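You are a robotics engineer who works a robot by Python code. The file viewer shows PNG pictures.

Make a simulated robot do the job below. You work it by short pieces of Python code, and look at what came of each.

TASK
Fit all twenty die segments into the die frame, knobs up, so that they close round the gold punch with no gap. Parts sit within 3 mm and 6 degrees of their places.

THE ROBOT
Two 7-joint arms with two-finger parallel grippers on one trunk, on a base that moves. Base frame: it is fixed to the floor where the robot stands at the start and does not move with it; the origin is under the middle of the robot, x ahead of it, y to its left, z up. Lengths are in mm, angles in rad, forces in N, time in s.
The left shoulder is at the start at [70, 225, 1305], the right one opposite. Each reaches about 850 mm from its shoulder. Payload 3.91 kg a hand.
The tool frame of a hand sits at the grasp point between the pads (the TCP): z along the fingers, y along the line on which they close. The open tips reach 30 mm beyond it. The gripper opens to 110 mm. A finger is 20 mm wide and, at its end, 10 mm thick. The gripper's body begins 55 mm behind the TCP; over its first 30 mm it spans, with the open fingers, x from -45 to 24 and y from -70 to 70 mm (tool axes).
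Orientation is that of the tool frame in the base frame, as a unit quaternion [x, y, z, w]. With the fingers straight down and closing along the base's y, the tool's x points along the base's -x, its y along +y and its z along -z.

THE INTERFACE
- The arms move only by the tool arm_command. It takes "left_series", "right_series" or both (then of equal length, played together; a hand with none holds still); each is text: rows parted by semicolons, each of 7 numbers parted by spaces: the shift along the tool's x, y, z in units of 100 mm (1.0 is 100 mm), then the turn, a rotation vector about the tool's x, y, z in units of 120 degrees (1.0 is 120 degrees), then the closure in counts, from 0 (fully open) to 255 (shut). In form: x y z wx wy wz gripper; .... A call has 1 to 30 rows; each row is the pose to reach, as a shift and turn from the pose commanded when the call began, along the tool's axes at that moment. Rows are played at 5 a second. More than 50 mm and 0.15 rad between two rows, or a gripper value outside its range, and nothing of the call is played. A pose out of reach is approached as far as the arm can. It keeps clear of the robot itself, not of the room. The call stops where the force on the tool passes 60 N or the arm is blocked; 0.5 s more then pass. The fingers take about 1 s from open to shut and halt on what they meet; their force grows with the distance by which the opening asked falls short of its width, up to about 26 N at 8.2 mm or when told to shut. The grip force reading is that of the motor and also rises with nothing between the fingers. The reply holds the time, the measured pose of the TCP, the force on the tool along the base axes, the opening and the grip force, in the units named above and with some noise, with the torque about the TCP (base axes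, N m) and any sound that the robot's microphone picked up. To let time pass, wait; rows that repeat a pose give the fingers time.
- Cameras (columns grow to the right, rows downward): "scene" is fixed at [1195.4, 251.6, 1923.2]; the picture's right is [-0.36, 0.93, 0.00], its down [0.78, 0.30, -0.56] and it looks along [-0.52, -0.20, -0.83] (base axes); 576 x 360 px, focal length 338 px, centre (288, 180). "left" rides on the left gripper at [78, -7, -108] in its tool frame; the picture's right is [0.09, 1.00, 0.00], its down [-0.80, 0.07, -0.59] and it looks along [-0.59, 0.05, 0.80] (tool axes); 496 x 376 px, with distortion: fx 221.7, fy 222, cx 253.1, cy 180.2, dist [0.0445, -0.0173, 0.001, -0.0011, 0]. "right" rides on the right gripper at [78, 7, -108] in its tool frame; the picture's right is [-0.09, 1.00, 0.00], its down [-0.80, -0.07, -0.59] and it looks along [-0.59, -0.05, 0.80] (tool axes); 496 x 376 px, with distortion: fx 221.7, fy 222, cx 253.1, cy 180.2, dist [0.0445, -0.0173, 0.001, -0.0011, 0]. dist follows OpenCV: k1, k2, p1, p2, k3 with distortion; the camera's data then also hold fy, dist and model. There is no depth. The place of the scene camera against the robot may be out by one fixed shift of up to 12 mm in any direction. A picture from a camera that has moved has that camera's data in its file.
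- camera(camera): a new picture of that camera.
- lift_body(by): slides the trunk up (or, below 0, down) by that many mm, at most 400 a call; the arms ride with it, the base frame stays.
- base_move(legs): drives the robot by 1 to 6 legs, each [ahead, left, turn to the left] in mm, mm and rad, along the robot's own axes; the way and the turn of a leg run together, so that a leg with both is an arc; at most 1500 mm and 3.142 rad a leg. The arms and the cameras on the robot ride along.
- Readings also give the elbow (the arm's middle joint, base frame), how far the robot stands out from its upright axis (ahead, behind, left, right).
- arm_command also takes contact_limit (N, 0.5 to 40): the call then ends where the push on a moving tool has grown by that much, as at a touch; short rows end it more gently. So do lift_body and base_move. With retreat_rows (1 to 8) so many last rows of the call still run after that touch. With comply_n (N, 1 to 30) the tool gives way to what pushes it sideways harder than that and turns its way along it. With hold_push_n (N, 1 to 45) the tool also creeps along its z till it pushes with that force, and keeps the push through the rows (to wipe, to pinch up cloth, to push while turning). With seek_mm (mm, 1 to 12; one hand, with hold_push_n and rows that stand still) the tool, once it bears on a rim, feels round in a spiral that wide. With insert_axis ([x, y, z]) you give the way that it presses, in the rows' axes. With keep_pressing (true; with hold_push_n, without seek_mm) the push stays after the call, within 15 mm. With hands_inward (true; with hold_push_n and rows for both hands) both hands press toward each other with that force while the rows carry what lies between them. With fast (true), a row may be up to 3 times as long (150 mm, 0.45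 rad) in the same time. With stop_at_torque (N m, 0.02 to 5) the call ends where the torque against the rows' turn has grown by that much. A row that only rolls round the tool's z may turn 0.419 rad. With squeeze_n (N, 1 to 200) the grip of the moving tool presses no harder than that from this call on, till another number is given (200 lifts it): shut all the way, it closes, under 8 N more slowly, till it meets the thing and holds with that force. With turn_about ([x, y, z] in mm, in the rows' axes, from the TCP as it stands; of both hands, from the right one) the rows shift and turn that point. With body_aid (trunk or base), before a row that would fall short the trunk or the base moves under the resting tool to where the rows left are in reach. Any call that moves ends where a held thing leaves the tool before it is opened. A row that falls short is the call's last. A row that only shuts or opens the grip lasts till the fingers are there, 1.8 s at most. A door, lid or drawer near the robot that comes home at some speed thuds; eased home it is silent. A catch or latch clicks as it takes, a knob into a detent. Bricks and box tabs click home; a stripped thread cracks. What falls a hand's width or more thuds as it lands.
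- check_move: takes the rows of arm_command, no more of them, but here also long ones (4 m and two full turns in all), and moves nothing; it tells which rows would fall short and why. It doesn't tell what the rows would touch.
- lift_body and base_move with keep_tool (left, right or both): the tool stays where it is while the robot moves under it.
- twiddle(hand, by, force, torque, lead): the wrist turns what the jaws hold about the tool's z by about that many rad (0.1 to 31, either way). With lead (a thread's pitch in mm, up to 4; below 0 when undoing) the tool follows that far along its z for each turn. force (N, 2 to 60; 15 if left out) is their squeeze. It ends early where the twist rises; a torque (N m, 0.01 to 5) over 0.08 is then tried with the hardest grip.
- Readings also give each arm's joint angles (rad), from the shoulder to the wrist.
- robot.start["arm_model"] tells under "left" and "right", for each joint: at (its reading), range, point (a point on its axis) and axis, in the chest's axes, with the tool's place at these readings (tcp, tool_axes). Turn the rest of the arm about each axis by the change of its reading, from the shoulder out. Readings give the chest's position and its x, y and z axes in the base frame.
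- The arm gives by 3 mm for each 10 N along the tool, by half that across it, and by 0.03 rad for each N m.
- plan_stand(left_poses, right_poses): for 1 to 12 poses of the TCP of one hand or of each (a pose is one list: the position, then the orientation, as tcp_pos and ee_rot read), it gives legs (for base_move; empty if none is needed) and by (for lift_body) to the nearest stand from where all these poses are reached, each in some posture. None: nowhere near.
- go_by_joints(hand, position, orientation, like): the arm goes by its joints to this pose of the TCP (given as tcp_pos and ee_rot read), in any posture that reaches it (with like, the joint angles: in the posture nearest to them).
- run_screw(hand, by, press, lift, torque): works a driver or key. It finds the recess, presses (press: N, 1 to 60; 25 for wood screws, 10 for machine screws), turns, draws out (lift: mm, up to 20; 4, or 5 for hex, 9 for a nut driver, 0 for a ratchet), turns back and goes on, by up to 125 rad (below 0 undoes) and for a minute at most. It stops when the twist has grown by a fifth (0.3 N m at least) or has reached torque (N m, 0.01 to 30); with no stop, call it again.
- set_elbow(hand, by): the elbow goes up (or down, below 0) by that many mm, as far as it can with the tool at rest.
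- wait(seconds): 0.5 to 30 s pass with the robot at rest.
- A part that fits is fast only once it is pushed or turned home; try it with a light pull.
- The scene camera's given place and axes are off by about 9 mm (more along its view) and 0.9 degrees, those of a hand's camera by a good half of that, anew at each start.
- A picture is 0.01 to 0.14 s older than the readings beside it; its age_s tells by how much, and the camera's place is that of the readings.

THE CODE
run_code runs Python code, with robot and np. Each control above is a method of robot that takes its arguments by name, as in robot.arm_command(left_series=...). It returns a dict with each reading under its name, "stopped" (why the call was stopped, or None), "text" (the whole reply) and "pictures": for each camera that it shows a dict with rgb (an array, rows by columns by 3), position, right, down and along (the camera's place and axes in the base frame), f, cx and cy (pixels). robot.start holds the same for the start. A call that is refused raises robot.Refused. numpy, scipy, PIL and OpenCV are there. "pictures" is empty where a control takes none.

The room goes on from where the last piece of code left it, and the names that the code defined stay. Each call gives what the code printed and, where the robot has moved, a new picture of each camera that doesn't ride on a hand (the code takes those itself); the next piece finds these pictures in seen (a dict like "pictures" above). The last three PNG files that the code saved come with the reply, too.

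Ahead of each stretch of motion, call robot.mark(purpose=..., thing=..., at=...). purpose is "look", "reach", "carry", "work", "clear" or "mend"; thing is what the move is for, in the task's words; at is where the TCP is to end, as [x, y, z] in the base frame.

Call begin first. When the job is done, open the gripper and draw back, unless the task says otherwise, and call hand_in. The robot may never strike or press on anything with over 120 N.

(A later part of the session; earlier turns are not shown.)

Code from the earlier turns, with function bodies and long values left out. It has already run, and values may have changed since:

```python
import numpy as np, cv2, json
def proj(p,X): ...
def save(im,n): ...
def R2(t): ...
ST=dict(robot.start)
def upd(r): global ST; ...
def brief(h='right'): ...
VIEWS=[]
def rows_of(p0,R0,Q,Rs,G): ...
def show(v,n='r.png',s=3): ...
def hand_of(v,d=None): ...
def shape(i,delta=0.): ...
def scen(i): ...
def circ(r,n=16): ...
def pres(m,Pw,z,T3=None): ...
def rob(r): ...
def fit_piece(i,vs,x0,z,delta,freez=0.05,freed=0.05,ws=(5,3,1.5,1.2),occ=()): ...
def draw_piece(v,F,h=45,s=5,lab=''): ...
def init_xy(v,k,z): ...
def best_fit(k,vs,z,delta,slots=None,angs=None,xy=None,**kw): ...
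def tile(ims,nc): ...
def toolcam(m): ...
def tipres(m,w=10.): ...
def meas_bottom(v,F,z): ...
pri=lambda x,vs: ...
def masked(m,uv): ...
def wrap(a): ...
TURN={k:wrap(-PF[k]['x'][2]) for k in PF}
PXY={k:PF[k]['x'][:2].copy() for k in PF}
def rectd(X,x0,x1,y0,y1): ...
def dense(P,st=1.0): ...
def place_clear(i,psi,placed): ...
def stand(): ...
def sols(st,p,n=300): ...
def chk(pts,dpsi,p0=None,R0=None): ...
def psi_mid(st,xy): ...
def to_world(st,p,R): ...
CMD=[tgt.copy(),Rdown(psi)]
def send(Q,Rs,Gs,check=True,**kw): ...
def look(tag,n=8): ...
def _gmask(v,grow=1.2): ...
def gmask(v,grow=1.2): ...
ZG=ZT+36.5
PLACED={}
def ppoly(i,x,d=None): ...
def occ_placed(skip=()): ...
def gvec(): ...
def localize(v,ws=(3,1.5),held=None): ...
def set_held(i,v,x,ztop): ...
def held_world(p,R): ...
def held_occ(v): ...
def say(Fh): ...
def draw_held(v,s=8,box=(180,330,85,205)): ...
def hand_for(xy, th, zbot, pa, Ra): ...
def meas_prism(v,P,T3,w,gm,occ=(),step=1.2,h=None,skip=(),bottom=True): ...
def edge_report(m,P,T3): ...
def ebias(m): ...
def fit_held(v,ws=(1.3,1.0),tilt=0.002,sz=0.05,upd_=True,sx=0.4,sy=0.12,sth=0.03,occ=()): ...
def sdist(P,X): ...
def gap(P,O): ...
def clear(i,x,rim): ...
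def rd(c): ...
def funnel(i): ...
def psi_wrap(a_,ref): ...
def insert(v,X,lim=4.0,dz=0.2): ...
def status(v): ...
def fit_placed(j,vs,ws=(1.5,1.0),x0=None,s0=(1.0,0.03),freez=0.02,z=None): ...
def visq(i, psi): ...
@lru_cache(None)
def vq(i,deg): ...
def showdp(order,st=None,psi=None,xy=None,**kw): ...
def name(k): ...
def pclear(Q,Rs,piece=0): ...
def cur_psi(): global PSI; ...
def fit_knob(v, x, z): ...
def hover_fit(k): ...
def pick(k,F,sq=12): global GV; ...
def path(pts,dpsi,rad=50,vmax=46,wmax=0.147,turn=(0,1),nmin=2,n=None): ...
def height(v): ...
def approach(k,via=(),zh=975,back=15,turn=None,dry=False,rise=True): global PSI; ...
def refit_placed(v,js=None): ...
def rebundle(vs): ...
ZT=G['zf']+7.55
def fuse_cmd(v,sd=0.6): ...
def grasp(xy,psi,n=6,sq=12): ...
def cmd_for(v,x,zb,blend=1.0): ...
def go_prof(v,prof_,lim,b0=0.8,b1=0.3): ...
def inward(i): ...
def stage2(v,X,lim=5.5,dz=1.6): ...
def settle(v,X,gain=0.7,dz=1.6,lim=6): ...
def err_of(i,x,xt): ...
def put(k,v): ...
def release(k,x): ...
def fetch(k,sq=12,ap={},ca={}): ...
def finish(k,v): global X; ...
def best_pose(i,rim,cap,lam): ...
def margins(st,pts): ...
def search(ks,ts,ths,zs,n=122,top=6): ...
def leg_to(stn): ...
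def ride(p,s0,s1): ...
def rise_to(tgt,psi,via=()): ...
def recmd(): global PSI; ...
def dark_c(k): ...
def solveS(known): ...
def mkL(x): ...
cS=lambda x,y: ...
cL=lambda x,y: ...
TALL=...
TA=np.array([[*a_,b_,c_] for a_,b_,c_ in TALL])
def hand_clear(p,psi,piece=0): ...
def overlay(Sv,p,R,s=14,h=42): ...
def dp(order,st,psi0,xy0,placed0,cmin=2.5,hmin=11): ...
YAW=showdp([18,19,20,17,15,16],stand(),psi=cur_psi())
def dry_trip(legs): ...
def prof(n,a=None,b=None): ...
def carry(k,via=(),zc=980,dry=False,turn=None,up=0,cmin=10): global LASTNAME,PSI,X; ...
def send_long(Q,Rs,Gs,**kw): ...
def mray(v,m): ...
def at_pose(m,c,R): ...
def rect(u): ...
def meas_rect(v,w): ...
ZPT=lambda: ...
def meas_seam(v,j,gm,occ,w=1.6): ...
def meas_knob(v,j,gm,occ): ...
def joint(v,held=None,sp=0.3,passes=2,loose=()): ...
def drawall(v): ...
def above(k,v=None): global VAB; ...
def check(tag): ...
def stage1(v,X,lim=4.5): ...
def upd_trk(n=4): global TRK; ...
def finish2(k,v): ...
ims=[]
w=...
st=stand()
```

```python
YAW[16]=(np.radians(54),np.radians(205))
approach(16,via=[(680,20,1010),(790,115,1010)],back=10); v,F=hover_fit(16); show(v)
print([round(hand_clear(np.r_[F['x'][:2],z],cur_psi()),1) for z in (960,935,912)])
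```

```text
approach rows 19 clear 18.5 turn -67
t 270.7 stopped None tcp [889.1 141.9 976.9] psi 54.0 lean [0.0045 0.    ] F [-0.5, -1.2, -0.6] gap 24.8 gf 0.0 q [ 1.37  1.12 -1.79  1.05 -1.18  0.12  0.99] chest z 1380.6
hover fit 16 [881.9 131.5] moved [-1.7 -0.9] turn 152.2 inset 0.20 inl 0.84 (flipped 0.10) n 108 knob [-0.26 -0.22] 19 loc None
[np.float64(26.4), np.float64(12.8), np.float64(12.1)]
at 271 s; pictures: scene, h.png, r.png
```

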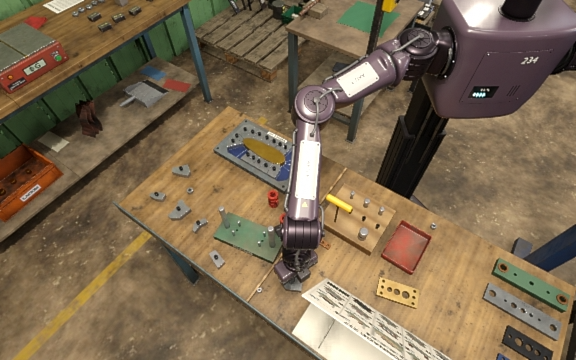

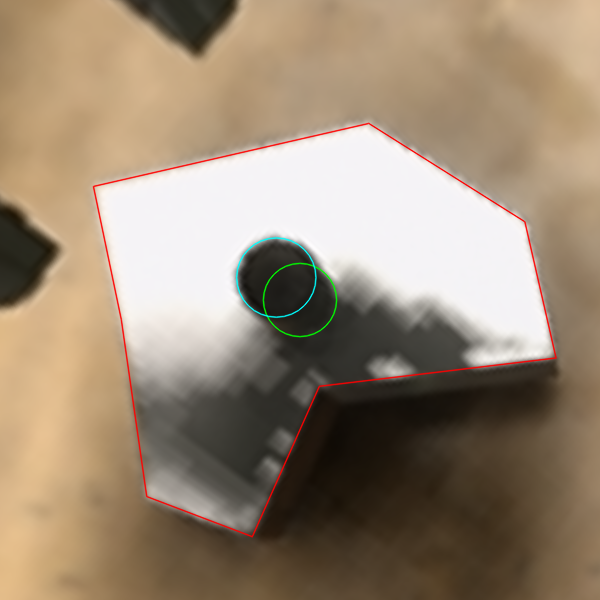

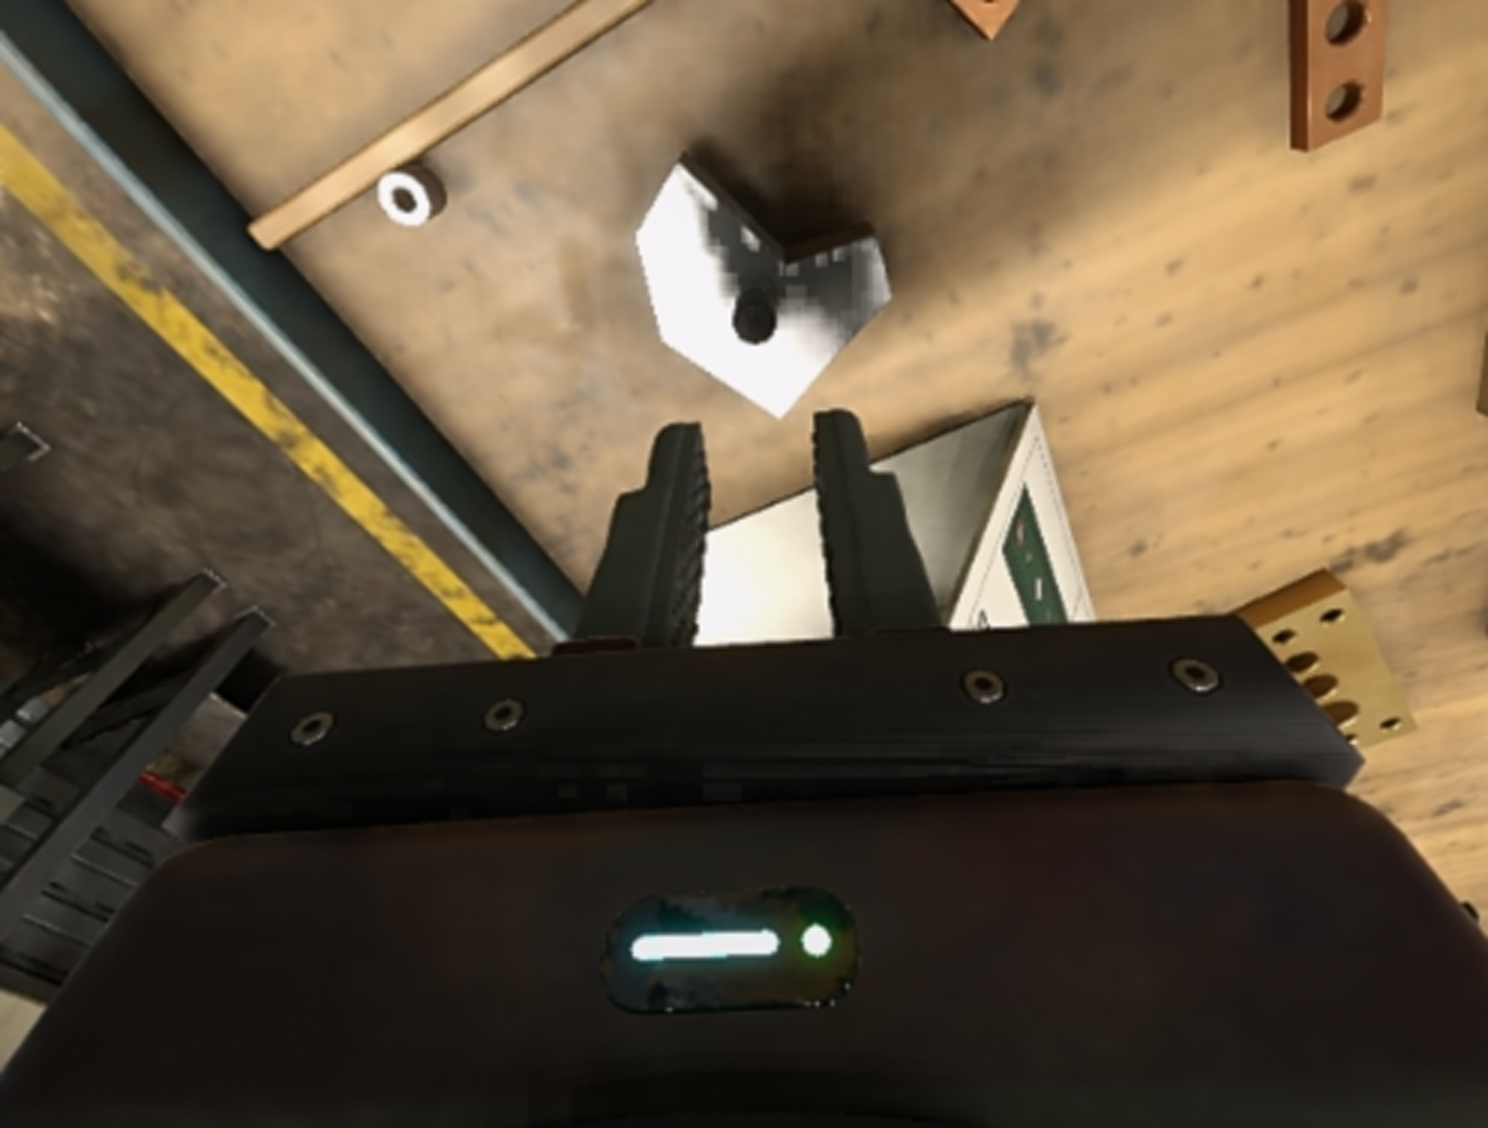

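```python
Fq=pick(16,F,15)
for via in ([(790,115,1010),(660,20,1010)],[(790,120,1010),(700,50,1015),(600,-10,1000)]):
  for turn in (None,(0.2,0.9),(0.3,0.92)):
    Q,Rs,Gs=carry(16,via=via,turn=turn,dry=True); ii=np.unique(np.round(np.linspace(0,len(Q)-1,min(30,len(Q)))).astype(int))
    print(via,turn,robot.check_move(right_series=rows_of(CMD[0],CMD[1],Q[ii],[Rs[q] for q in ii],Gs[ii]))['text'][:200])
```

```text
t 273.3 stopped None tcp [880.6 131.4 915.3] psi 54.0 lean [0. 0.] F [-0.8, -1.8, 0.8] gap 12.5 gf 15.1 q [ 1.23  1.06 -1.8   0.94 -1.03  0.16  0.97] chest z 1380.6
held shift [0.46 0.31 0.01] deg [-0.01  0.02  0.57] n 153 / 176 med 0.16 inl 0.90 sd [0.07 0.11] 0.12
e0t n16 f-0.55 +0.04(0.09) s77 | e2t n11 f-0.61 -0.09(0.09) s21 | e3t n24 f-0.30 -0.17(0.06) s118 | e5b n29 f0.30 -0.23(0.05) s15 | e5t n33 f0.30 -0.02(0.11) s76 | e6b n3 f0.45 -0.77(0.03) s9 | e6t n22 f0.45 -0.20(0.14) s46 | e7t n15 f-0.08 -0.26(0.19) s19
in hand [ 0.46  0.46 38.39] before [ 1.000e-02 -8.400e-01  3.838e+01] loc None track [0.52 2.68 2.24]
  funnel [-0.3  1.8] 0.2 {'punch': 1.9, 15: 1.89}
  funnel [-0.03  0.27] 0.05 {'punch': 0.61, 15: 0.46, 'rim': 0.43}
  funnel [-0.01  0.17] 0.08 {'punch': 0.52, 15: 0.39, 'rim': 0.51}
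carry rows 25 turn 152 clear 9.6 knobs 6.8 fingers 17.1
[(790, 115, 1010), (660, 20, 1010)] None every row is in reach
  funnel [-0.3  1.8] 0.2 {'punch': 1.9, 15: 1.89}
  funnel [-0.03  0.27] 0.05 {'punch': 0.61, 15: 0.46, 'rim': 0.43}
  funnel [-0.01  0.17] 0.08 {'punch': 0.52, 15: 0.39, 'rim': 0.51}
carry rows 30 turn 152 clear 9.6 knobs 6.8 fingers 17.1
[(790, 115, 1010), (660, 20, 1010)] (0.2, 0.9) every row is in reach
  funnel [-0.3  1.8] 0.2 {'punch': 1.9, 15: 1.89}
  funnel [-0.03  0.27] 0.05 {'punch': 0.61, 15: 0.46, 'rim': 0.43}
  funnel [-0.01  0.17] 0.08 {'punch': 0.52, 15: 0.39, 'rim': 0.51}
carry rows 33 turn 152 clear 9.6 knobs 6.8 fingers 17.1
[(790, 115, 1010), (660, 20, 1010)] (0.3, 0.92) every row is in reach
  funnel [-0.3  1.8] 0.2 {'punch': 1.9, 15: 1.89}
  funnel [-0.03  0.27] 0.05 {'punch': 0.61, 15: 0.46, 'rim': 0.43}
  funnel [-0.01  0.17] 0.08 {'punch': 0.52, 15: 0.39, 'rim': 0.51}
carry rows 25 turn 152 clear 9.6 knobs 6.8 fingers 17.1
[(790, 120, 1010), (700, 50, 1015), (600, -10, 1000)] None every row is in reach
  funnel [-0.3  1.8] 0.2 {'punch': 1.9, 15: 1.89}
  funnel [-0.03  0.27] 0.05 {'punch': 0.61, 15: 0.46, 'rim': 0.43}
  funnel [-0.01  0.17] 0.08 {'punch': 0.52, 15: 0.39, 'rim': 0.51}
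carry rows 30 turn 152 clear 9.6 knobs 6.8 fingers 17.1
[(790, 120, 1010), (700, 50, 1015), (600, -10, 1000)] (0.2, 0.9) every row is in reach
  funnel [-0.3  1.8] 0.2 {'punch': 1.9, 15: 1.89}
  funnel [-0.03  0.27] 0.05 {'punch': 0.61, 15: 0.46, 'rim': 0.43}
  funnel [-0.01  0.17] 0.08 {'punch': 0.52, 15: 0.39, 'rim': 0.51}
carry rows 33 turn 152 clear 9.6 knobs 6.8 fingers 17.1
[(790, 120, 1010), (700, 50, 1015), (600, -10, 1000)] (0.3, 0.92) every row is in reach
at 273 s; pictures: scene, g.png
```

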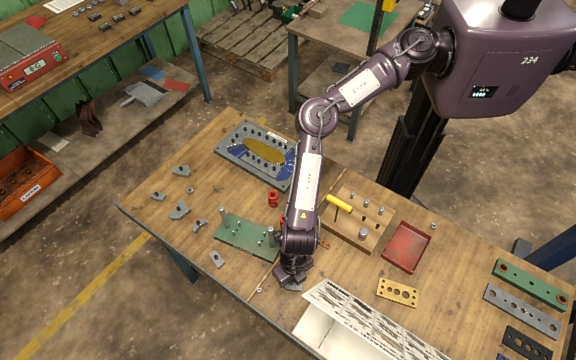

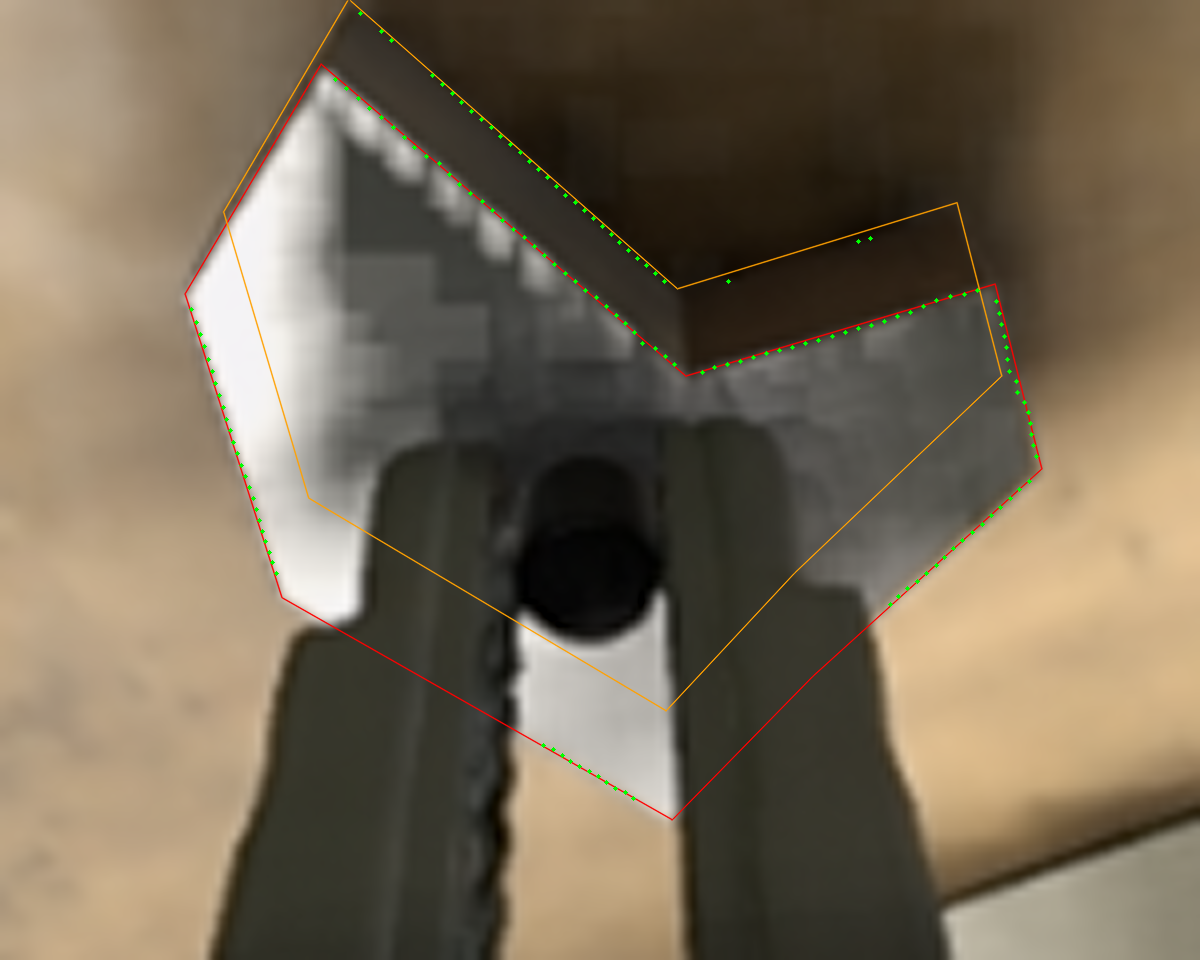

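```python
carry(16,via=[(790,115,1010),(660,20,1010)],turn=(0.16,0.92),cmin=9); v=above(16)
```

```text
funnel [-0.3  1.8] 0.2 {'punch': 1.9, 15: 1.89}
  funnel [-0.03  0.27] 0.05 {'punch': 0.61, 15: 0.46, 'rim': 0.43}
  funnel [-0.01  0.17] 0.08 {'punch': 0.52, 15: 0.39, 'rim': 0.51}
carry rows 28 turn 152 clear 9.6 knobs 6.8 fingers 17.1
t 279.2 stopped None tcp [420.8 -23.2 954.9] psi -154.3 lean [0.0015 0.0024] F [0.1, 0.1, -5.2] gap 12.5 gf 14.7 q [ 0.77  2.27 -2.22  2.06 -0.22  0.   -2.03] chest z 1377.5
landmarks (111, 30, 7, 7, 7) sd [0.1  0.08 0.13] d [-0.22  0.4   0.3 ]
  placed 15 [-0.29  0.44] 0.2 -> [-0.23  0.54] 0.35 [0.21 0.17]
held shift [-0.03 -0.06  0.01] deg [-0.02  0.06 -0.17] n 176 / 176 med 0.18 inl 0.80 sd [0.07 0.07] 0.1
e0t n16 f-0.55 +0.05(0.06) s51 | e2t n11 f-0.61 +0.30(0.19) s11 | e3t n24 f-0.30 +0.01(0.08) s47 | e5b n33 f0.30 -0.21(0.04) s29 | e5t n33 f0.30 +0.06(0.10) s69 | e6b n22 f0.45 -0.50(0.04) s34 | e6t n22 f0.45 +0.06(0.10) s90 | e7t n15 f-0.08 -0.23(0.09) s45
piece off [-1.12  2.68] deg -0.12 underside above floor 28.21 tilt [-0.0011 -0.0006] {'punch': 3.14, 15: 2.1, 'rim': -2.2} | track [0.47 2.92 1.53] [ 2.2 -0.5 -2.6]
at 279 s; pictures: scene, m.png
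```

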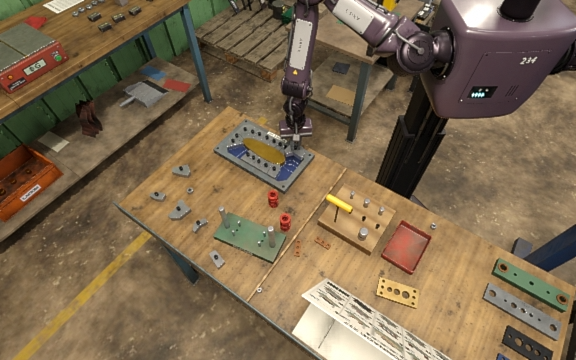

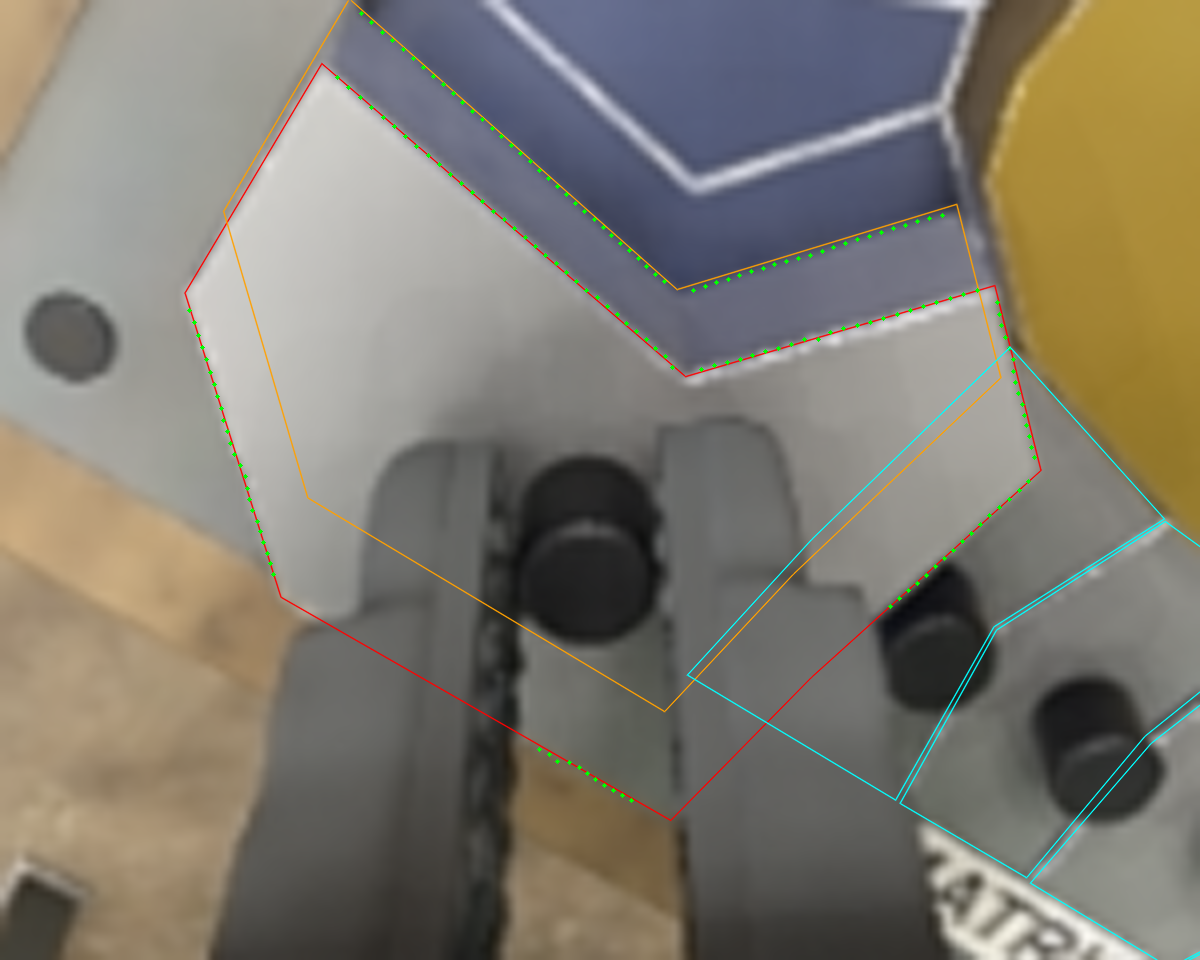

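```python
X=funnel(16); r=stage1(v,X); print(r['stopped']); v,x=check('mid16'); save(draw_held(v),'m.png')
assert not r['stopped']
v=finish2(16,v)
```

```text
funnel [-0.25  1.89] 0.35 {'punch': 1.91, 15: 1.87}
  funnel [-0.    0.27] 0.23 {'punch': 0.56, 15: 0.37, 'rim': 0.36}
  funnel [0.02 0.21] 0.16 {'punch': 0.51, 15: 0.28, 'rim': 0.44}
None
mid16 F [-0.1, -0.5, -5.2] landmarks (104, 34, 7, 4, 4) [0.08 0.08 0.12]
piece off [-0.13  0.44] deg 0.37 underside above floor 14.09 tilt [ 0.0007 -0.0009] {'punch': 0.73, 15: 0.51, 'rim': 0.1} | track [1.05 2.46 1.62] [ 2.5  1.3 -0.1]
STOPPED stopped in row 7 (right hand): the force on the tool changed by as much as was asked; the commanded pose now lies on the row's line, as far along as the tool got
stop stopped in row 7 (right hand): the force on the tool changed by as much as was asked; the commanded pose now lies on the row's line, as far along as the tool got
in16 F [1.0, -0.5, -4.4] landmarks (73, 34, 6, 2, 3) [0.07 0.08 0.14]
piece off [0.34 0.38] deg 0.36 underside above floor 0.55 tilt [-0.0015 -0.0018] {'punch': 0.39, 15: 0.58, 'rim': 0.13} | track [ 1.32  2.53 -1.35] [ 3.4 -0.9  2.9]
held shift [ 0.16  0.05 -0.01] deg [-0.04 -0.04 -0.19] n 176 / 176 med 0.16 inl 0.74 sd [0.07 0.07] 0.11
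released gap 18.8 F [0.0, -0.1, 0.2] track [ 0.45  2.43 -1.46]
  placed 16 was [0.34 0.38] 0.36 seen [-0.06  0.53] 0.12 sd [0.09 0.13] 0.13 n 96
mean track [1.09 2.22 1.14]
at 285 s; pictures: scene, m.png, s.png
```

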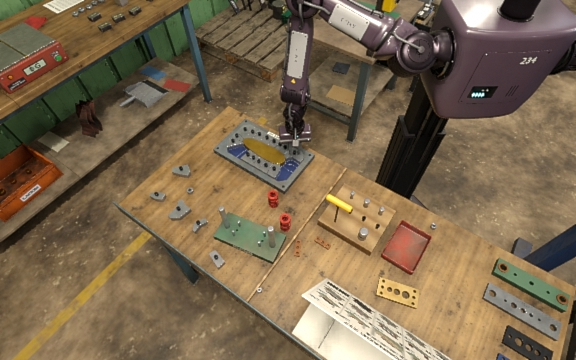

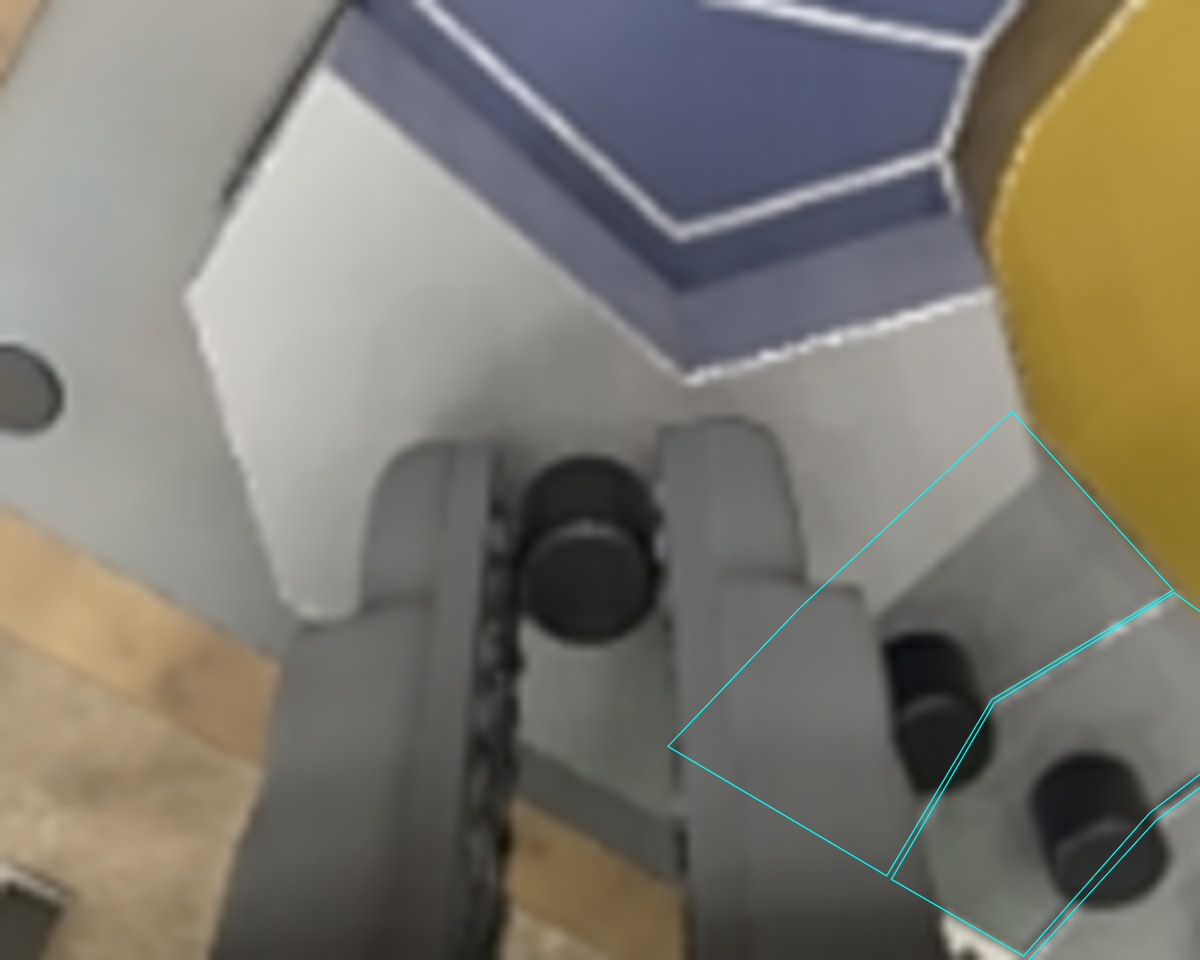

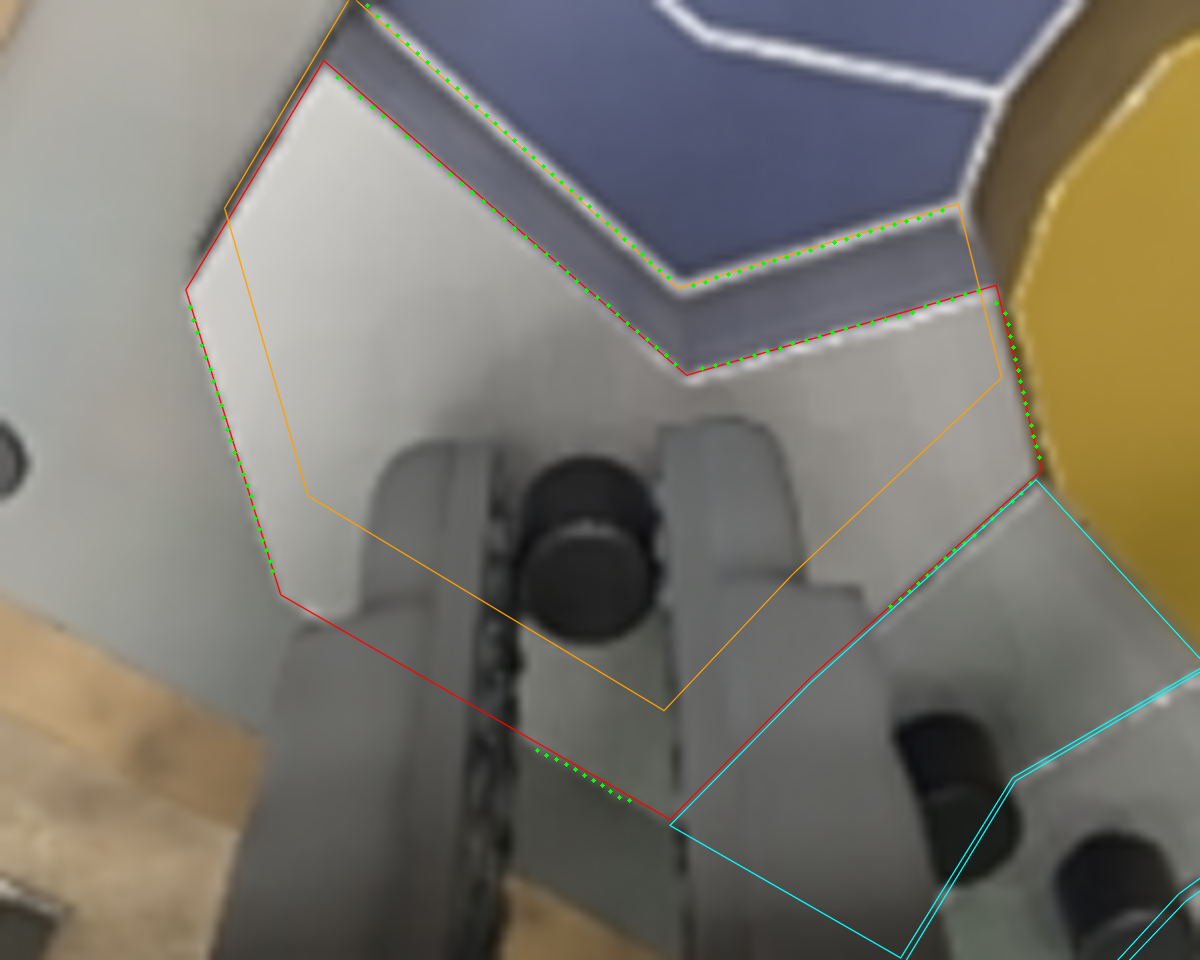

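```python
print(stand(), {k:np.round(PXY[k]).tolist() for k in (14,8,4,5,3)}, {i:np.round(scen(i)).tolist() for i in (5,6,17,18,19)})
print(ST['right_joints'] if 'right_joints' in ST else list(ST.keys()))
search([14,8,4,5,3],np.arange(-120,161,20),np.arange(0.3,1.31,0.1),(1300,1340,1380,1420,1440),n=124,top=10)
print(); search([14,8],np.arange(-120,201,20),np.arange(0.3,1.31,0.1),(1340,1380,1420),n=124,top=4)
print(); search([8,4,5,3],np.arange(-200,101,20),np.arange(0.3,1.31,0.1),(1340,1380,1420),n=124,top=4)
```

```text
(238.3, 449.2, 0.398, 1377.5) {14: [896.0, -121.0], 8: [808.0, -233.0], 4: [757.0, -429.0], 5: [783.0, -323.0], 3: [628.0, -404.0]} {5: [481.0, -217.0], 6: [472.0, -250.0], 17: [453.0, -21.0], 18: [475.0, -22.0], 19: [516.0, -34.0]}
['stopped', 'text', 'time', 'left_tcp_pos', 'left_ee_rot', 'left_ft_force', 'left_wrist_torque', 'left_finger_gap', 'left_gripper_force', 'left_joint angles', 'left_elbow', 'right_tcp_pos', 'right_ee_rot', 'right_ft_force', 'right_wrist_torque', 'right_finger_gap', 'right_gripper_force', 'right_joint angles', 'right_elbow', 'trunk travel left (down, up)', 'robot x, y, heading', 'stands out', 'chest position', 'chest axes', 'pictures', 'arm_model', "left joints allow a turn about the tool's z of", "right joints allow a turn about the tool's z of", 'left_mean force', 'right_mean force', 'stopped in row 6 (right hand)', 'stopped in row 7 (right hand)']
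[106.55, -87.21, 1.1, 1420.0] [0.17 0.19 0.22 0.28 0.21] pick [0.17 0.56 0.47 0.5  0.42]
[125.19, -9.45, 1.0, 1440.0] [0.19 0.17 0.2  0.26 0.34] pick [0.19 0.56 0.26 0.53 0.49]
[115.87, -48.33, 1.0, 1420.0] [0.19 0.16 0.19 0.26 0.22] pick [0.19 0.59 0.63 0.52 0.41]
[134.51, 29.43, 0.9, 1440.0] [0.17 0.16 0.19 0.25 0.37] pick [0.17 0.59 0.22 0.54 0.49]
[120.53, -28.89, 1.0, 1440.0] [0.15 0.19 0.22 0.28 0.31] pick [0.15 0.58 0.39 0.53 0.48]
[125.19, -9.45, 0.9, 1420.0] [0.18 0.14 0.17 0.24 0.25] pick [0.18 0.61 0.53 0.54 0.42]
[139.17, 48.87, 0.9, 1440.0] [0.2  0.14 0.15 0.24 0.36] pick [0.2  0.57 0.15 0.54 0.49]
[129.85, 9.99, 0.9, 1440.0] [0.14 0.18 0.21 0.27 0.33] pick [0.14 0.6  0.35 0.54 0.48]
[120.53, -28.89, 0.9, 1420.0] [0.14 0.17 0.21 0.27 0.22] pick [0.14 0.63 0.52 0.56 0.42]
[111.21, -67.77, 1.0, 1420.0] [0.14 0.2  0.23 0.29 0.2 ] pick [0.14 0.6  0.51 0.53 0.41]

[101.89, -106.65, 1.2, 1420.0] [0.19 0.18] pick [0.2  0.52]
[97.23, -126.09, 1.3, 1420.0] [0.2  0.18] pick [0.22 0.49]
[106.55, -87.21, 1.1, 1420.0] [0.17 0.19] pick [0.17 0.56]
[115.87, -48.33, 1.0, 1420.0] [0.19 0.16] pick [0.19 0.59]

[73.93, -223.29, 0.8, 1420.0] [0.29 0.4  0.4  0.3 ] pick [0.29 0.66 0.6  0.62]
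[83.25, -184.41, 0.7, 1420.0] [0.29 0.39 0.4  0.29] pick [0.29 0.67 0.58 0.64]
[125.19, -9.45, 0.4, 1420.0] [0.28 0.31 0.39 0.29] pick [0.28 0.31 0.41 0.66]
[106.55, -87.21, 0.5, 1420.0] [0.27 0.39 0.39 0.28] pick [0.27 0.54 0.51 0.65]
at 285 s; pictures: none, as the robot has not moved
```

```python
print(ST['stands out'],ST['left_tcp_pos'],ST['left_elbow'],ST['right_elbow'],ST['trunk travel left (down, up)'])
search([14],np.arange(0,261,20),np.arange(0.5,1.31,0.1),(1378,),n=124,top=6); print()
search([8,4,5,3],np.arange(-240,61,20),np.arange(0.3,1.11,0.1),(1378,),n=124,top=4); print()
search([8,4,5,3],np.arange(-240,61,20),np.arange(0.3,1.11,0.1),(1410,),n=124,top=4)
for ps in range(0,360,15): print(ps,[float(round(hand_clear(np.r_[PXY[14],z],np.radians(ps)),1)) for z in (912,975)],end=' | ')
print([ (np.round(t[0]).tolist(),t[1:]) for t in TALL if t[0][1]<60])
```

```text
[447.0, 265.0, 586.0, 569.0] [450.1, 958.0, 1099.5] [168.8, 981.8, 1414.2] [372.4, -11.7, 1477.2] [-873.0, 67.0]
[134.51, 29.43, 1.3, 1378.0] [0.34] pick [0.48]
[129.85, 9.99, 1.3, 1378.0] [0.34] pick [0.49]
[167.13, 165.51, 0.7, 1378.0] [0.3] pick [0.34]
[157.81, 126.63, 0.8, 1378.0] [0.3] pick [0.44]
[153.15, 107.19, 0.9, 1378.0] [0.3] pick [0.51]
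[139.17, 48.87, 1.2, 1378.0] [0.3] pick [0.51]

[64.61, -262.17, 0.8, 1378.0] [0.29 0.38 0.37 0.27] pick [0.29 0.55 0.48 0.63]
[73.93, -223.29, 0.7, 1378.0] [0.31 0.38 0.37 0.25] pick [0.31 0.53 0.47 0.6 ]
[83.25, -184.41, 0.6, 1378.0] [0.3  0.38 0.38 0.24] pick [0.3  0.51 0.46 0.58]
[92.57, -145.53, 0.5, 1378.0] [0.26 0.38 0.38 0.23] pick [0.26 0.49 0.45 0.56]

[64.61, -262.17, 0.9, 1410.0] [0.32 0.39 0.39 0.29] pick [0.32 0.65 0.6  0.61]
[73.93, -223.29, 0.8, 1410.0] [0.35 0.39 0.39 0.27] pick [0.35 0.66 0.58 0.63]
[129.85, 9.99, 0.4, 1410.0] [0.34 0.31 0.38 0.26] pick [0.37 0.31 0.46 0.65]
[120.53, -28.89, 0.4, 1410.0] [0.29 0.38 0.38 0.26] pick [0.29 0.4  0.46 0.66]
0 [0.0, 44.0] | 15 [0.0, 44.0] | 30 [0.0, 44.0] | 45 [21.5, 49.0] | 60 [21.1, 42.4] | 75 [19.4, 35.3] | 90 [26.5, 38.1] | 105 [26.2, 37.8] | 120 [18.2, 32.0] | 135 [13.6, 29.4] | 150 [30.0, 40.0] | 165 [44.3, 52.2] | 180 [51.5, 58.7] | 195 [51.2, 58.3] | 210 [43.2, 51.2] | 225 [28.2, 38.6] | 240 [12.8, 29.0] | 255 [19.3, 32.8] | 270 [26.5, 38.1] | 285 [26.2, 37.8] | 300 [18.5, 35.5] | 315 [22.4, 43.6] | 330 [32.2, 54.5] | 345 [6.6, 44.5] | [([796, 33], (10, 1006)), ([784, -134], (10, 1006)), ([636, -26], (17, 926)), ([707, 43], (17, 926))]
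at 285 s; pictures: none, as the robot has not moved
```

```python
SE=(155.5,117,0.85,1378.); s0=stand()
def ride_path(p,psi,s0,s1,n=20):
    leg=leg_to(s1); out=[]
    for u in np.linspace(0,1,n):
        th=leg[2]*u; V=np.eye(2) if abs(th)<1e-4 else np.array([[np.sin(th),-(1-np.cos(th))],[1-np.cos(th),np.sin(th)]])/th
        xy=np.array(s0[:2])+R2(s0[2])@V@(np.array(leg[:2])*u); s=(*xy,s0[2]+th,s0[3]); q=ride(p,s0,s); out.append((*q,psi+th,hand_clear(q,psi+th),xy@[.972,-.233]))
    return np.array(out)
print(leg_to(SE))
for tgt in ([425,-25,990],[520,-60,1000],[600,-100,1000],[640,-160,1000]):
    P=ride_path(np.array(tgt,float),cur_psi()-0.45,s0,SE); print(tgt,'end',np.round(P[-1,:3]),'clear',P[:,4].min().round(),'n',P[:,5].max().round())
Y=showdp([14],SE,psi=cur_psi(),xy=[600,-230]); print(np.degrees(TURN[14]),np.degrees(psi_mid(SE,PXY[14])[0]),np.degrees(psi_mid(SE,scen(5))[0]))
for a in range(60,200,10): print(a,round(place_clear(5,np.radians(a),PLACED),1),np.round(vq(5,a),2),end=' | ')
```

```text
[-263.5, -223.1, 0.452]
[425, -25, 990] end [ 531. -228.  990.] clear 156.0 n 127.0
[520, -60, 1000] end [ 631. -218. 1000.] clear 89.0 n 127.0
[600, -100, 1000] end [ 721. -219. 1000.] clear 52.0 n 127.0
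[640, -160, 1000] end [ 783. -256. 1000.] clear 60.0 n 127.0
cost 33
14 5 [177.  95.] [44.71, 6.77, 0.12, 0.14, 0.56, 0.36]
-82.08894269041664 116.84989559984557 123.02018522254207
60 8.3 [0.12 0.15] | 70 7.9 [0.12 0.15] | 80 7.0 [0.12 0.15] | 90 6.7 [0.12 0.15] | 100 7.1 [0.13 0.15] | 110 7.5 [0.22 0.18] | 120 4.0 [0.13 0.15] | 130 0.9 [0.13 0.16] | 140 0.3 [0.14 0.21] | 150 1.7 [0.15 0.24] | 160 2.3 [0.14 0.22] | 170 2.0 [0.14 0.22] | 180 0.9 [0.13 0.2 ] | 190 0.3 [0.13 0.17] |
at 285 s; pictures: none, as the robot has not moved
```

```python
YAW.update(Y); tgt=np.array([690,-170,1000.]); psr=YAW[14][0]-0.452
P=ride_path(tgt,psr,s0,SE); print('end',np.round(P[-1,:3]),'clear',P[:,4].min().round())
Q,Rs,Gs=rise_to(tgt,psr); t_=robot.check_move(right_series=rows_of(CMD[0],CMD[1],Q,Rs,Gs))['text']; print(t_)
assert 'every row' in t_ and P[:,4].min()>30 and pclear(Q,Rs)>20
robot.mark(purpose='reach',thing=name(14),at=[*PXY[14].round().tolist(),round(ZG)])
send_long(Q,Rs,Gs); PSI=psr; brief()
r=robot.base_move(legs=[leg_to(SE)]); upd(r); print(r['stopped'],stand()); brief(); recmd(); TRK=np.array([0,0,0.3]); B0I=len(VIEWS)
v=look('driveE'); show(v,s=2)
Q,Rs,Gs=approach(14,dry=True,rise=False); print(robot.check_move(right_series=rows_of(CMD[0],CMD[1],Q,Rs,Gs))['text'])
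```

```text
end [ 832. -243. 1000.] clear 40.0
rows 13 clear 57.1
every row is in reach
t 288.6 stopped None tcp [ 690.5 -167.3  999. ] psi 151.3 lean [ 0.0019 -0.0005] F [0.3, 0.0, 0.0] gap 24.6 gf 0.1 q [ 0.78  1.76 -1.57  1.09 -0.89  0.46 -1.18] chest z 1379.1
None (156.4, 118.8, 0.854, 1377.5)
t 291.3 stopped None tcp [ 836.7 -239.1  997. ] psi 177.4 lean [0.    0.002] F [-0.3, 0.4, 0.3] gap 24.6 gf 0.0 q [ 0.78  1.76 -1.57  1.09 -0.89  0.46 -1.18] chest z 1377.5
cmd [ 836.6 -239.   996.1] 177.37481842285254
approach rows 5 clear 39.6 turn 0
every row is in reach
at 291 s; pictures: scene, r.png
```

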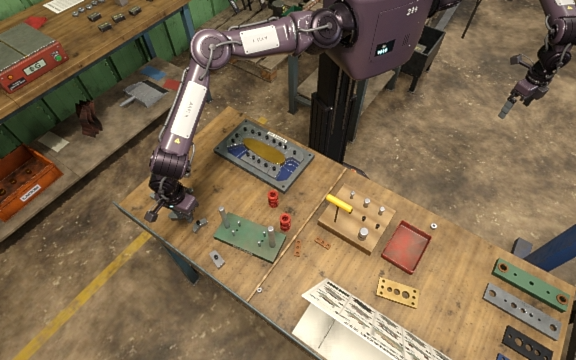

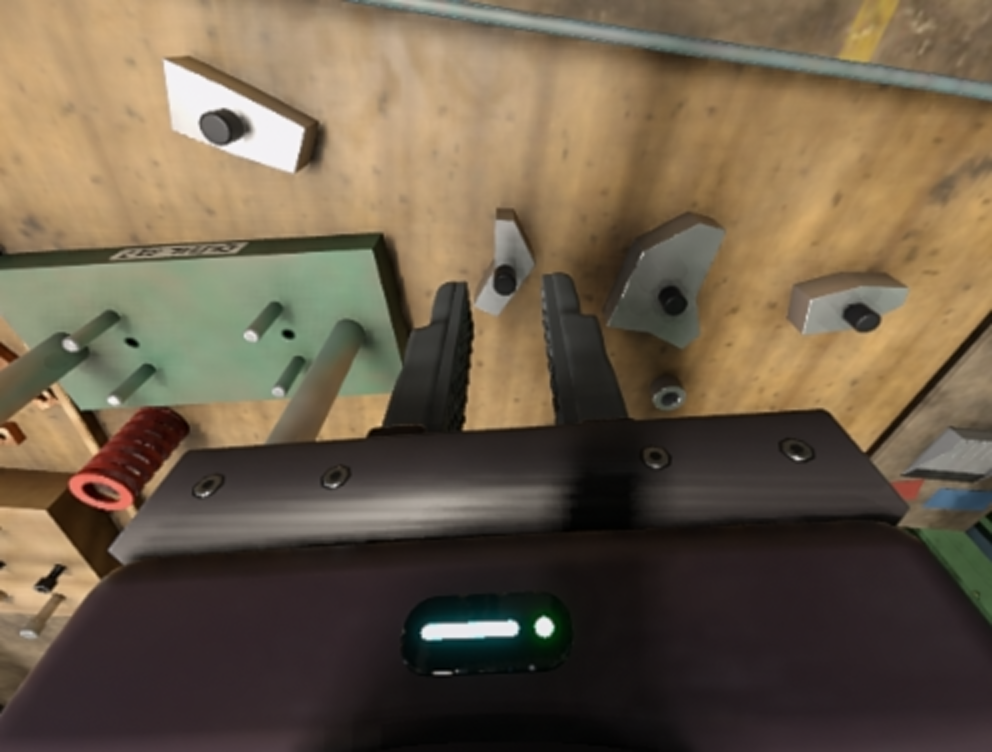

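```python
approach(14,rise=False); v,F=hover_fit(14)
assert F['inl']>0.7 and np.linalg.norm(F['kn'])<0.8
Fq=pick(14,F,12); assert Fq is not None and np.abs(Fq['y'][:2]).max()<1.6 and abs(Fq['y'][5])<0.03
TRK=hand_of(GV)[0]-CMD[0]; TRK[2]=0.6
Q,Rs,Gs=carry(14,via=[(850,-235,1003)],dry=True); print(np.round(Q).tolist())
print(robot.check_move(right_series=rows_of(CMD[0],CMD[1],Q,Rs,Gs))['text'])
```

```text
approach rows 5 clear 39.6 turn 0
t 292.8 stopped None tcp [ 880.7 -119.4  976.7] psi 177.4 lean [0.    0.002] F [-0.5, 1.0, 0.0] gap 24.6 gf 0.1 q [ 0.83  1.53 -1.36  1.   -1.1   0.25 -1.14] chest z 1379.4
hover fit 14 [ 895.7 -121.3] moved [ 0.2 -0.5] turn -80.1 inset 0.45 inl 1.00 (flipped 0.37) n 76 knob [ 0.04 -0.03] 19 loc None
t 296.6 stopped None tcp [ 896.3 -121.3  915. ] psi 177.0 lean [0.0001 0.002 ] F [-0.2, -1.2, 0.8] gap 12.6 gf 12.6 q [ 0.78  1.3  -1.4   0.67 -1.02  0.33 -1.22] chest z 1379.4
held shift [0.55 0.23 0.01] deg [0.01 0.01 0.58] n 117 / 117 med 0.14 inl 0.97 sd [0.09 0.09] 0.15
e1t n3 f-0.59 -0.25(0.04) s70 | e2t n23 f-0.04 -0.07(0.08) s63 | e3b n23 f0.40 -0.17(0.09) s47 | e3t n23 f0.40 -0.10(0.05) s82 | e4b n25 f0.39 -0.37(0.07) s29 | e4t n14 f0.39 -0.09(0.20) s22 | e5t n6 f-0.44 -0.03(0.04) s22
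in hand [ 0.15  0.38 37.33] before [-0.4   0.46 37.32] loc None track [0.33 0.4  1.19]
  funnel [ 0.49 -2.32] 0.09 {'punch': 1.86, 4: 1.8}
  funnel [-0.25 -1.09] 0.0 {'punch': 0.66, 4: 0.78, 'rim': 0.66}
  funnel [-0.08 -0.38] 0.25 {'punch': 0.45, 4: 0.17, 'rim': 0.61}
carry rows 18 turn -81 clear 47.0 knobs 11.1 fingers 6.8
[[896.0, -121.0, 924.0], [896.0, -121.0, 950.0], [894.0, -126.0, 987.0], [880.0, -161.0, 1001.0], [862.0, -197.0, 1002.0], [830.0, -223.0, 1001.0], [790.0, -231.0, 999.0], [749.0, -231.0, 997.0], [708.0, -229.0, 994.0], [667.0, -227.0, 992.0], [626.0, -226.0, 989.0], [585.0, -224.0, 986.0], [544.0, -222.0, 984.0], [510.0, -221.0, 982.0], [486.0, -220.0, 977.0], [482.0, -219.0, 962.0], [482.0, -219.0, 955.0], [482.0, -219.0, 953.0]]
every row is in reach
at 297 s; pictures: scene, h.png, g.png
```

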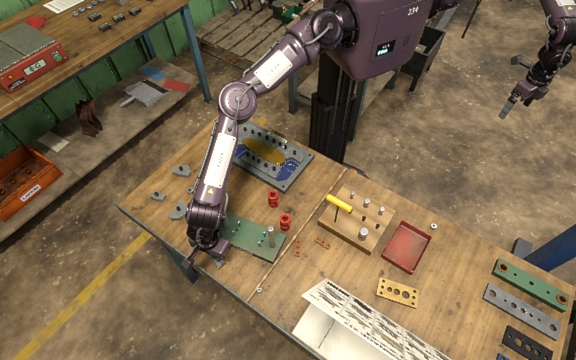

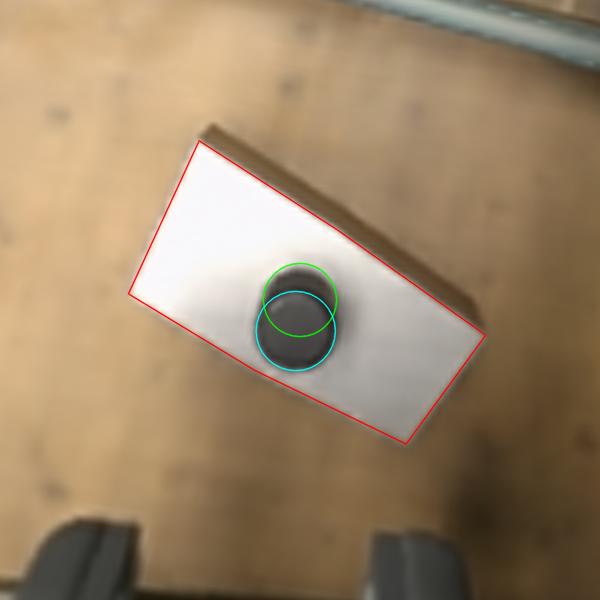

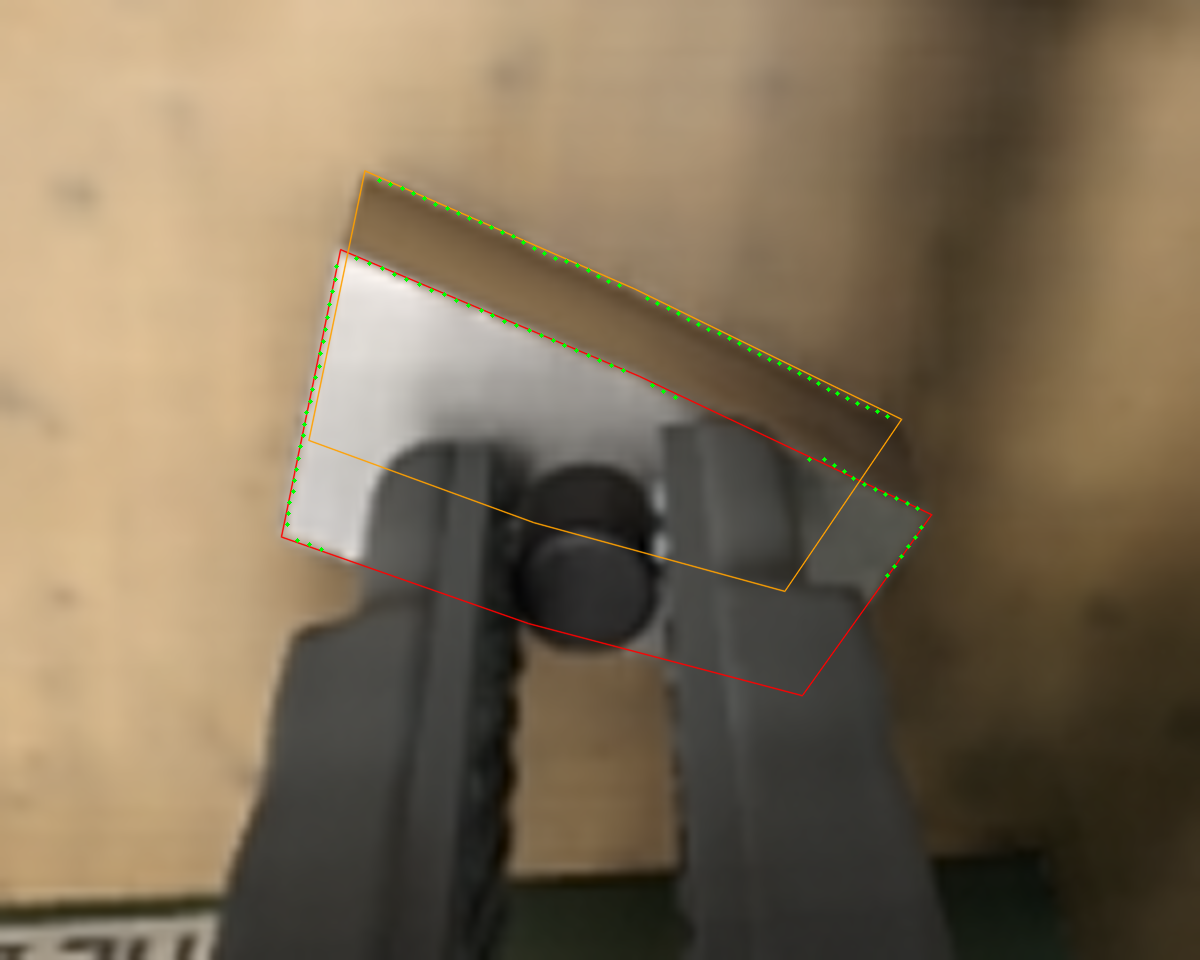

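```python
carry(14,via=[(850,-235,1003)]); v=above(14)
print({j:(np.round(PLACED[j][:2]-scen(j),2).tolist(),float(round(np.degrees(PLACED[j][2]),1))) for j in sorted(PLACED)})
```

```text
funnel [ 0.49 -2.32] 0.09 {'punch': 1.86, 4: 1.8}
  funnel [-0.25 -1.09] 0.0 {'punch': 0.66, 4: 0.78, 'rim': 0.66}
  funnel [-0.08 -0.38] 0.25 {'punch': 0.45, 4: 0.17, 'rim': 0.61}
carry rows 18 turn -81 clear 47.0 knobs 11.1 fingers 6.8
t 300.8 stopped None tcp [ 482.5 -217.6  955.4] psi 96.5 lean [ 0. -0.] F [0.5, -0.3, -2.1] gap 12.6 gf 12.8 q [ 0.72  2.25 -2.36  2.14 -0.05 -0.08  0.28] chest z 1379.3
landmarks (28, 71, 7, 5, 7) sd [0.12 0.11 0.15] d [ 0.4   0.7  -0.67]
  placed 4 [-0.04 -0.84] 0.25 -> [-0.07 -0.78] 0.21 [0.28 0.28]
held shift [0.06 0.05 0.  ] deg [-0.01  0.02 -0.06] n 110 / 117 med 0.09 inl 0.92 sd [0.07 0.08] 0.16
e1t n3 f-0.59 +0.09(0.27) s22 | e2t n23 f-0.04 +0.02(0.23) s69 | e3b n19 f0.40 -0.14(0.13) s26 | e3t n21 f0.40 -0.13(0.19) s53 | e4b n25 f0.39 -0.15(0.07) s23 | e4t n13 f0.39 -0.25(0.13) s52 | e5t n6 f-0.44 +0.06(0.08) s45
piece off [0.76 0.21] deg -0.02 underside above floor 27.73 tilt [ 0.0004 -0.0034] {'punch': 0.98, 4: -0.61, 'rim': 0.01} | track [0.59 2.95 0.75] [ 1.3 -1.3 -0.9]
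{0: ([-0.17, 0.75], -0.4), 1: ([-0.04, -0.37], -0.3), 2: ([-0.19, -0.36], 0.3), 3: ([0.2, -0.44], 0.1), 4: ([-0.07, -0.78], 0.2), 7: ([0.85, 0.34], -0.1), 8: ([0.72, 0.05], 0.1), 9: ([-0.07, 0.49], -0.2), 10: ([0.27, 0.29], -0.0), 11: ([-0.15, 0.13], 0.6), 12: ([0.05, 0.05], 0.4), 13: ([-0.42, -0.14], 0.0), 14: ([-0.07, 0.56], 0.9), 15: ([-0.23, 0.54], 0.3), 16: ([-0.06, 0.53], 0.1)}
at 301 s; pictures: scene, m.png
```

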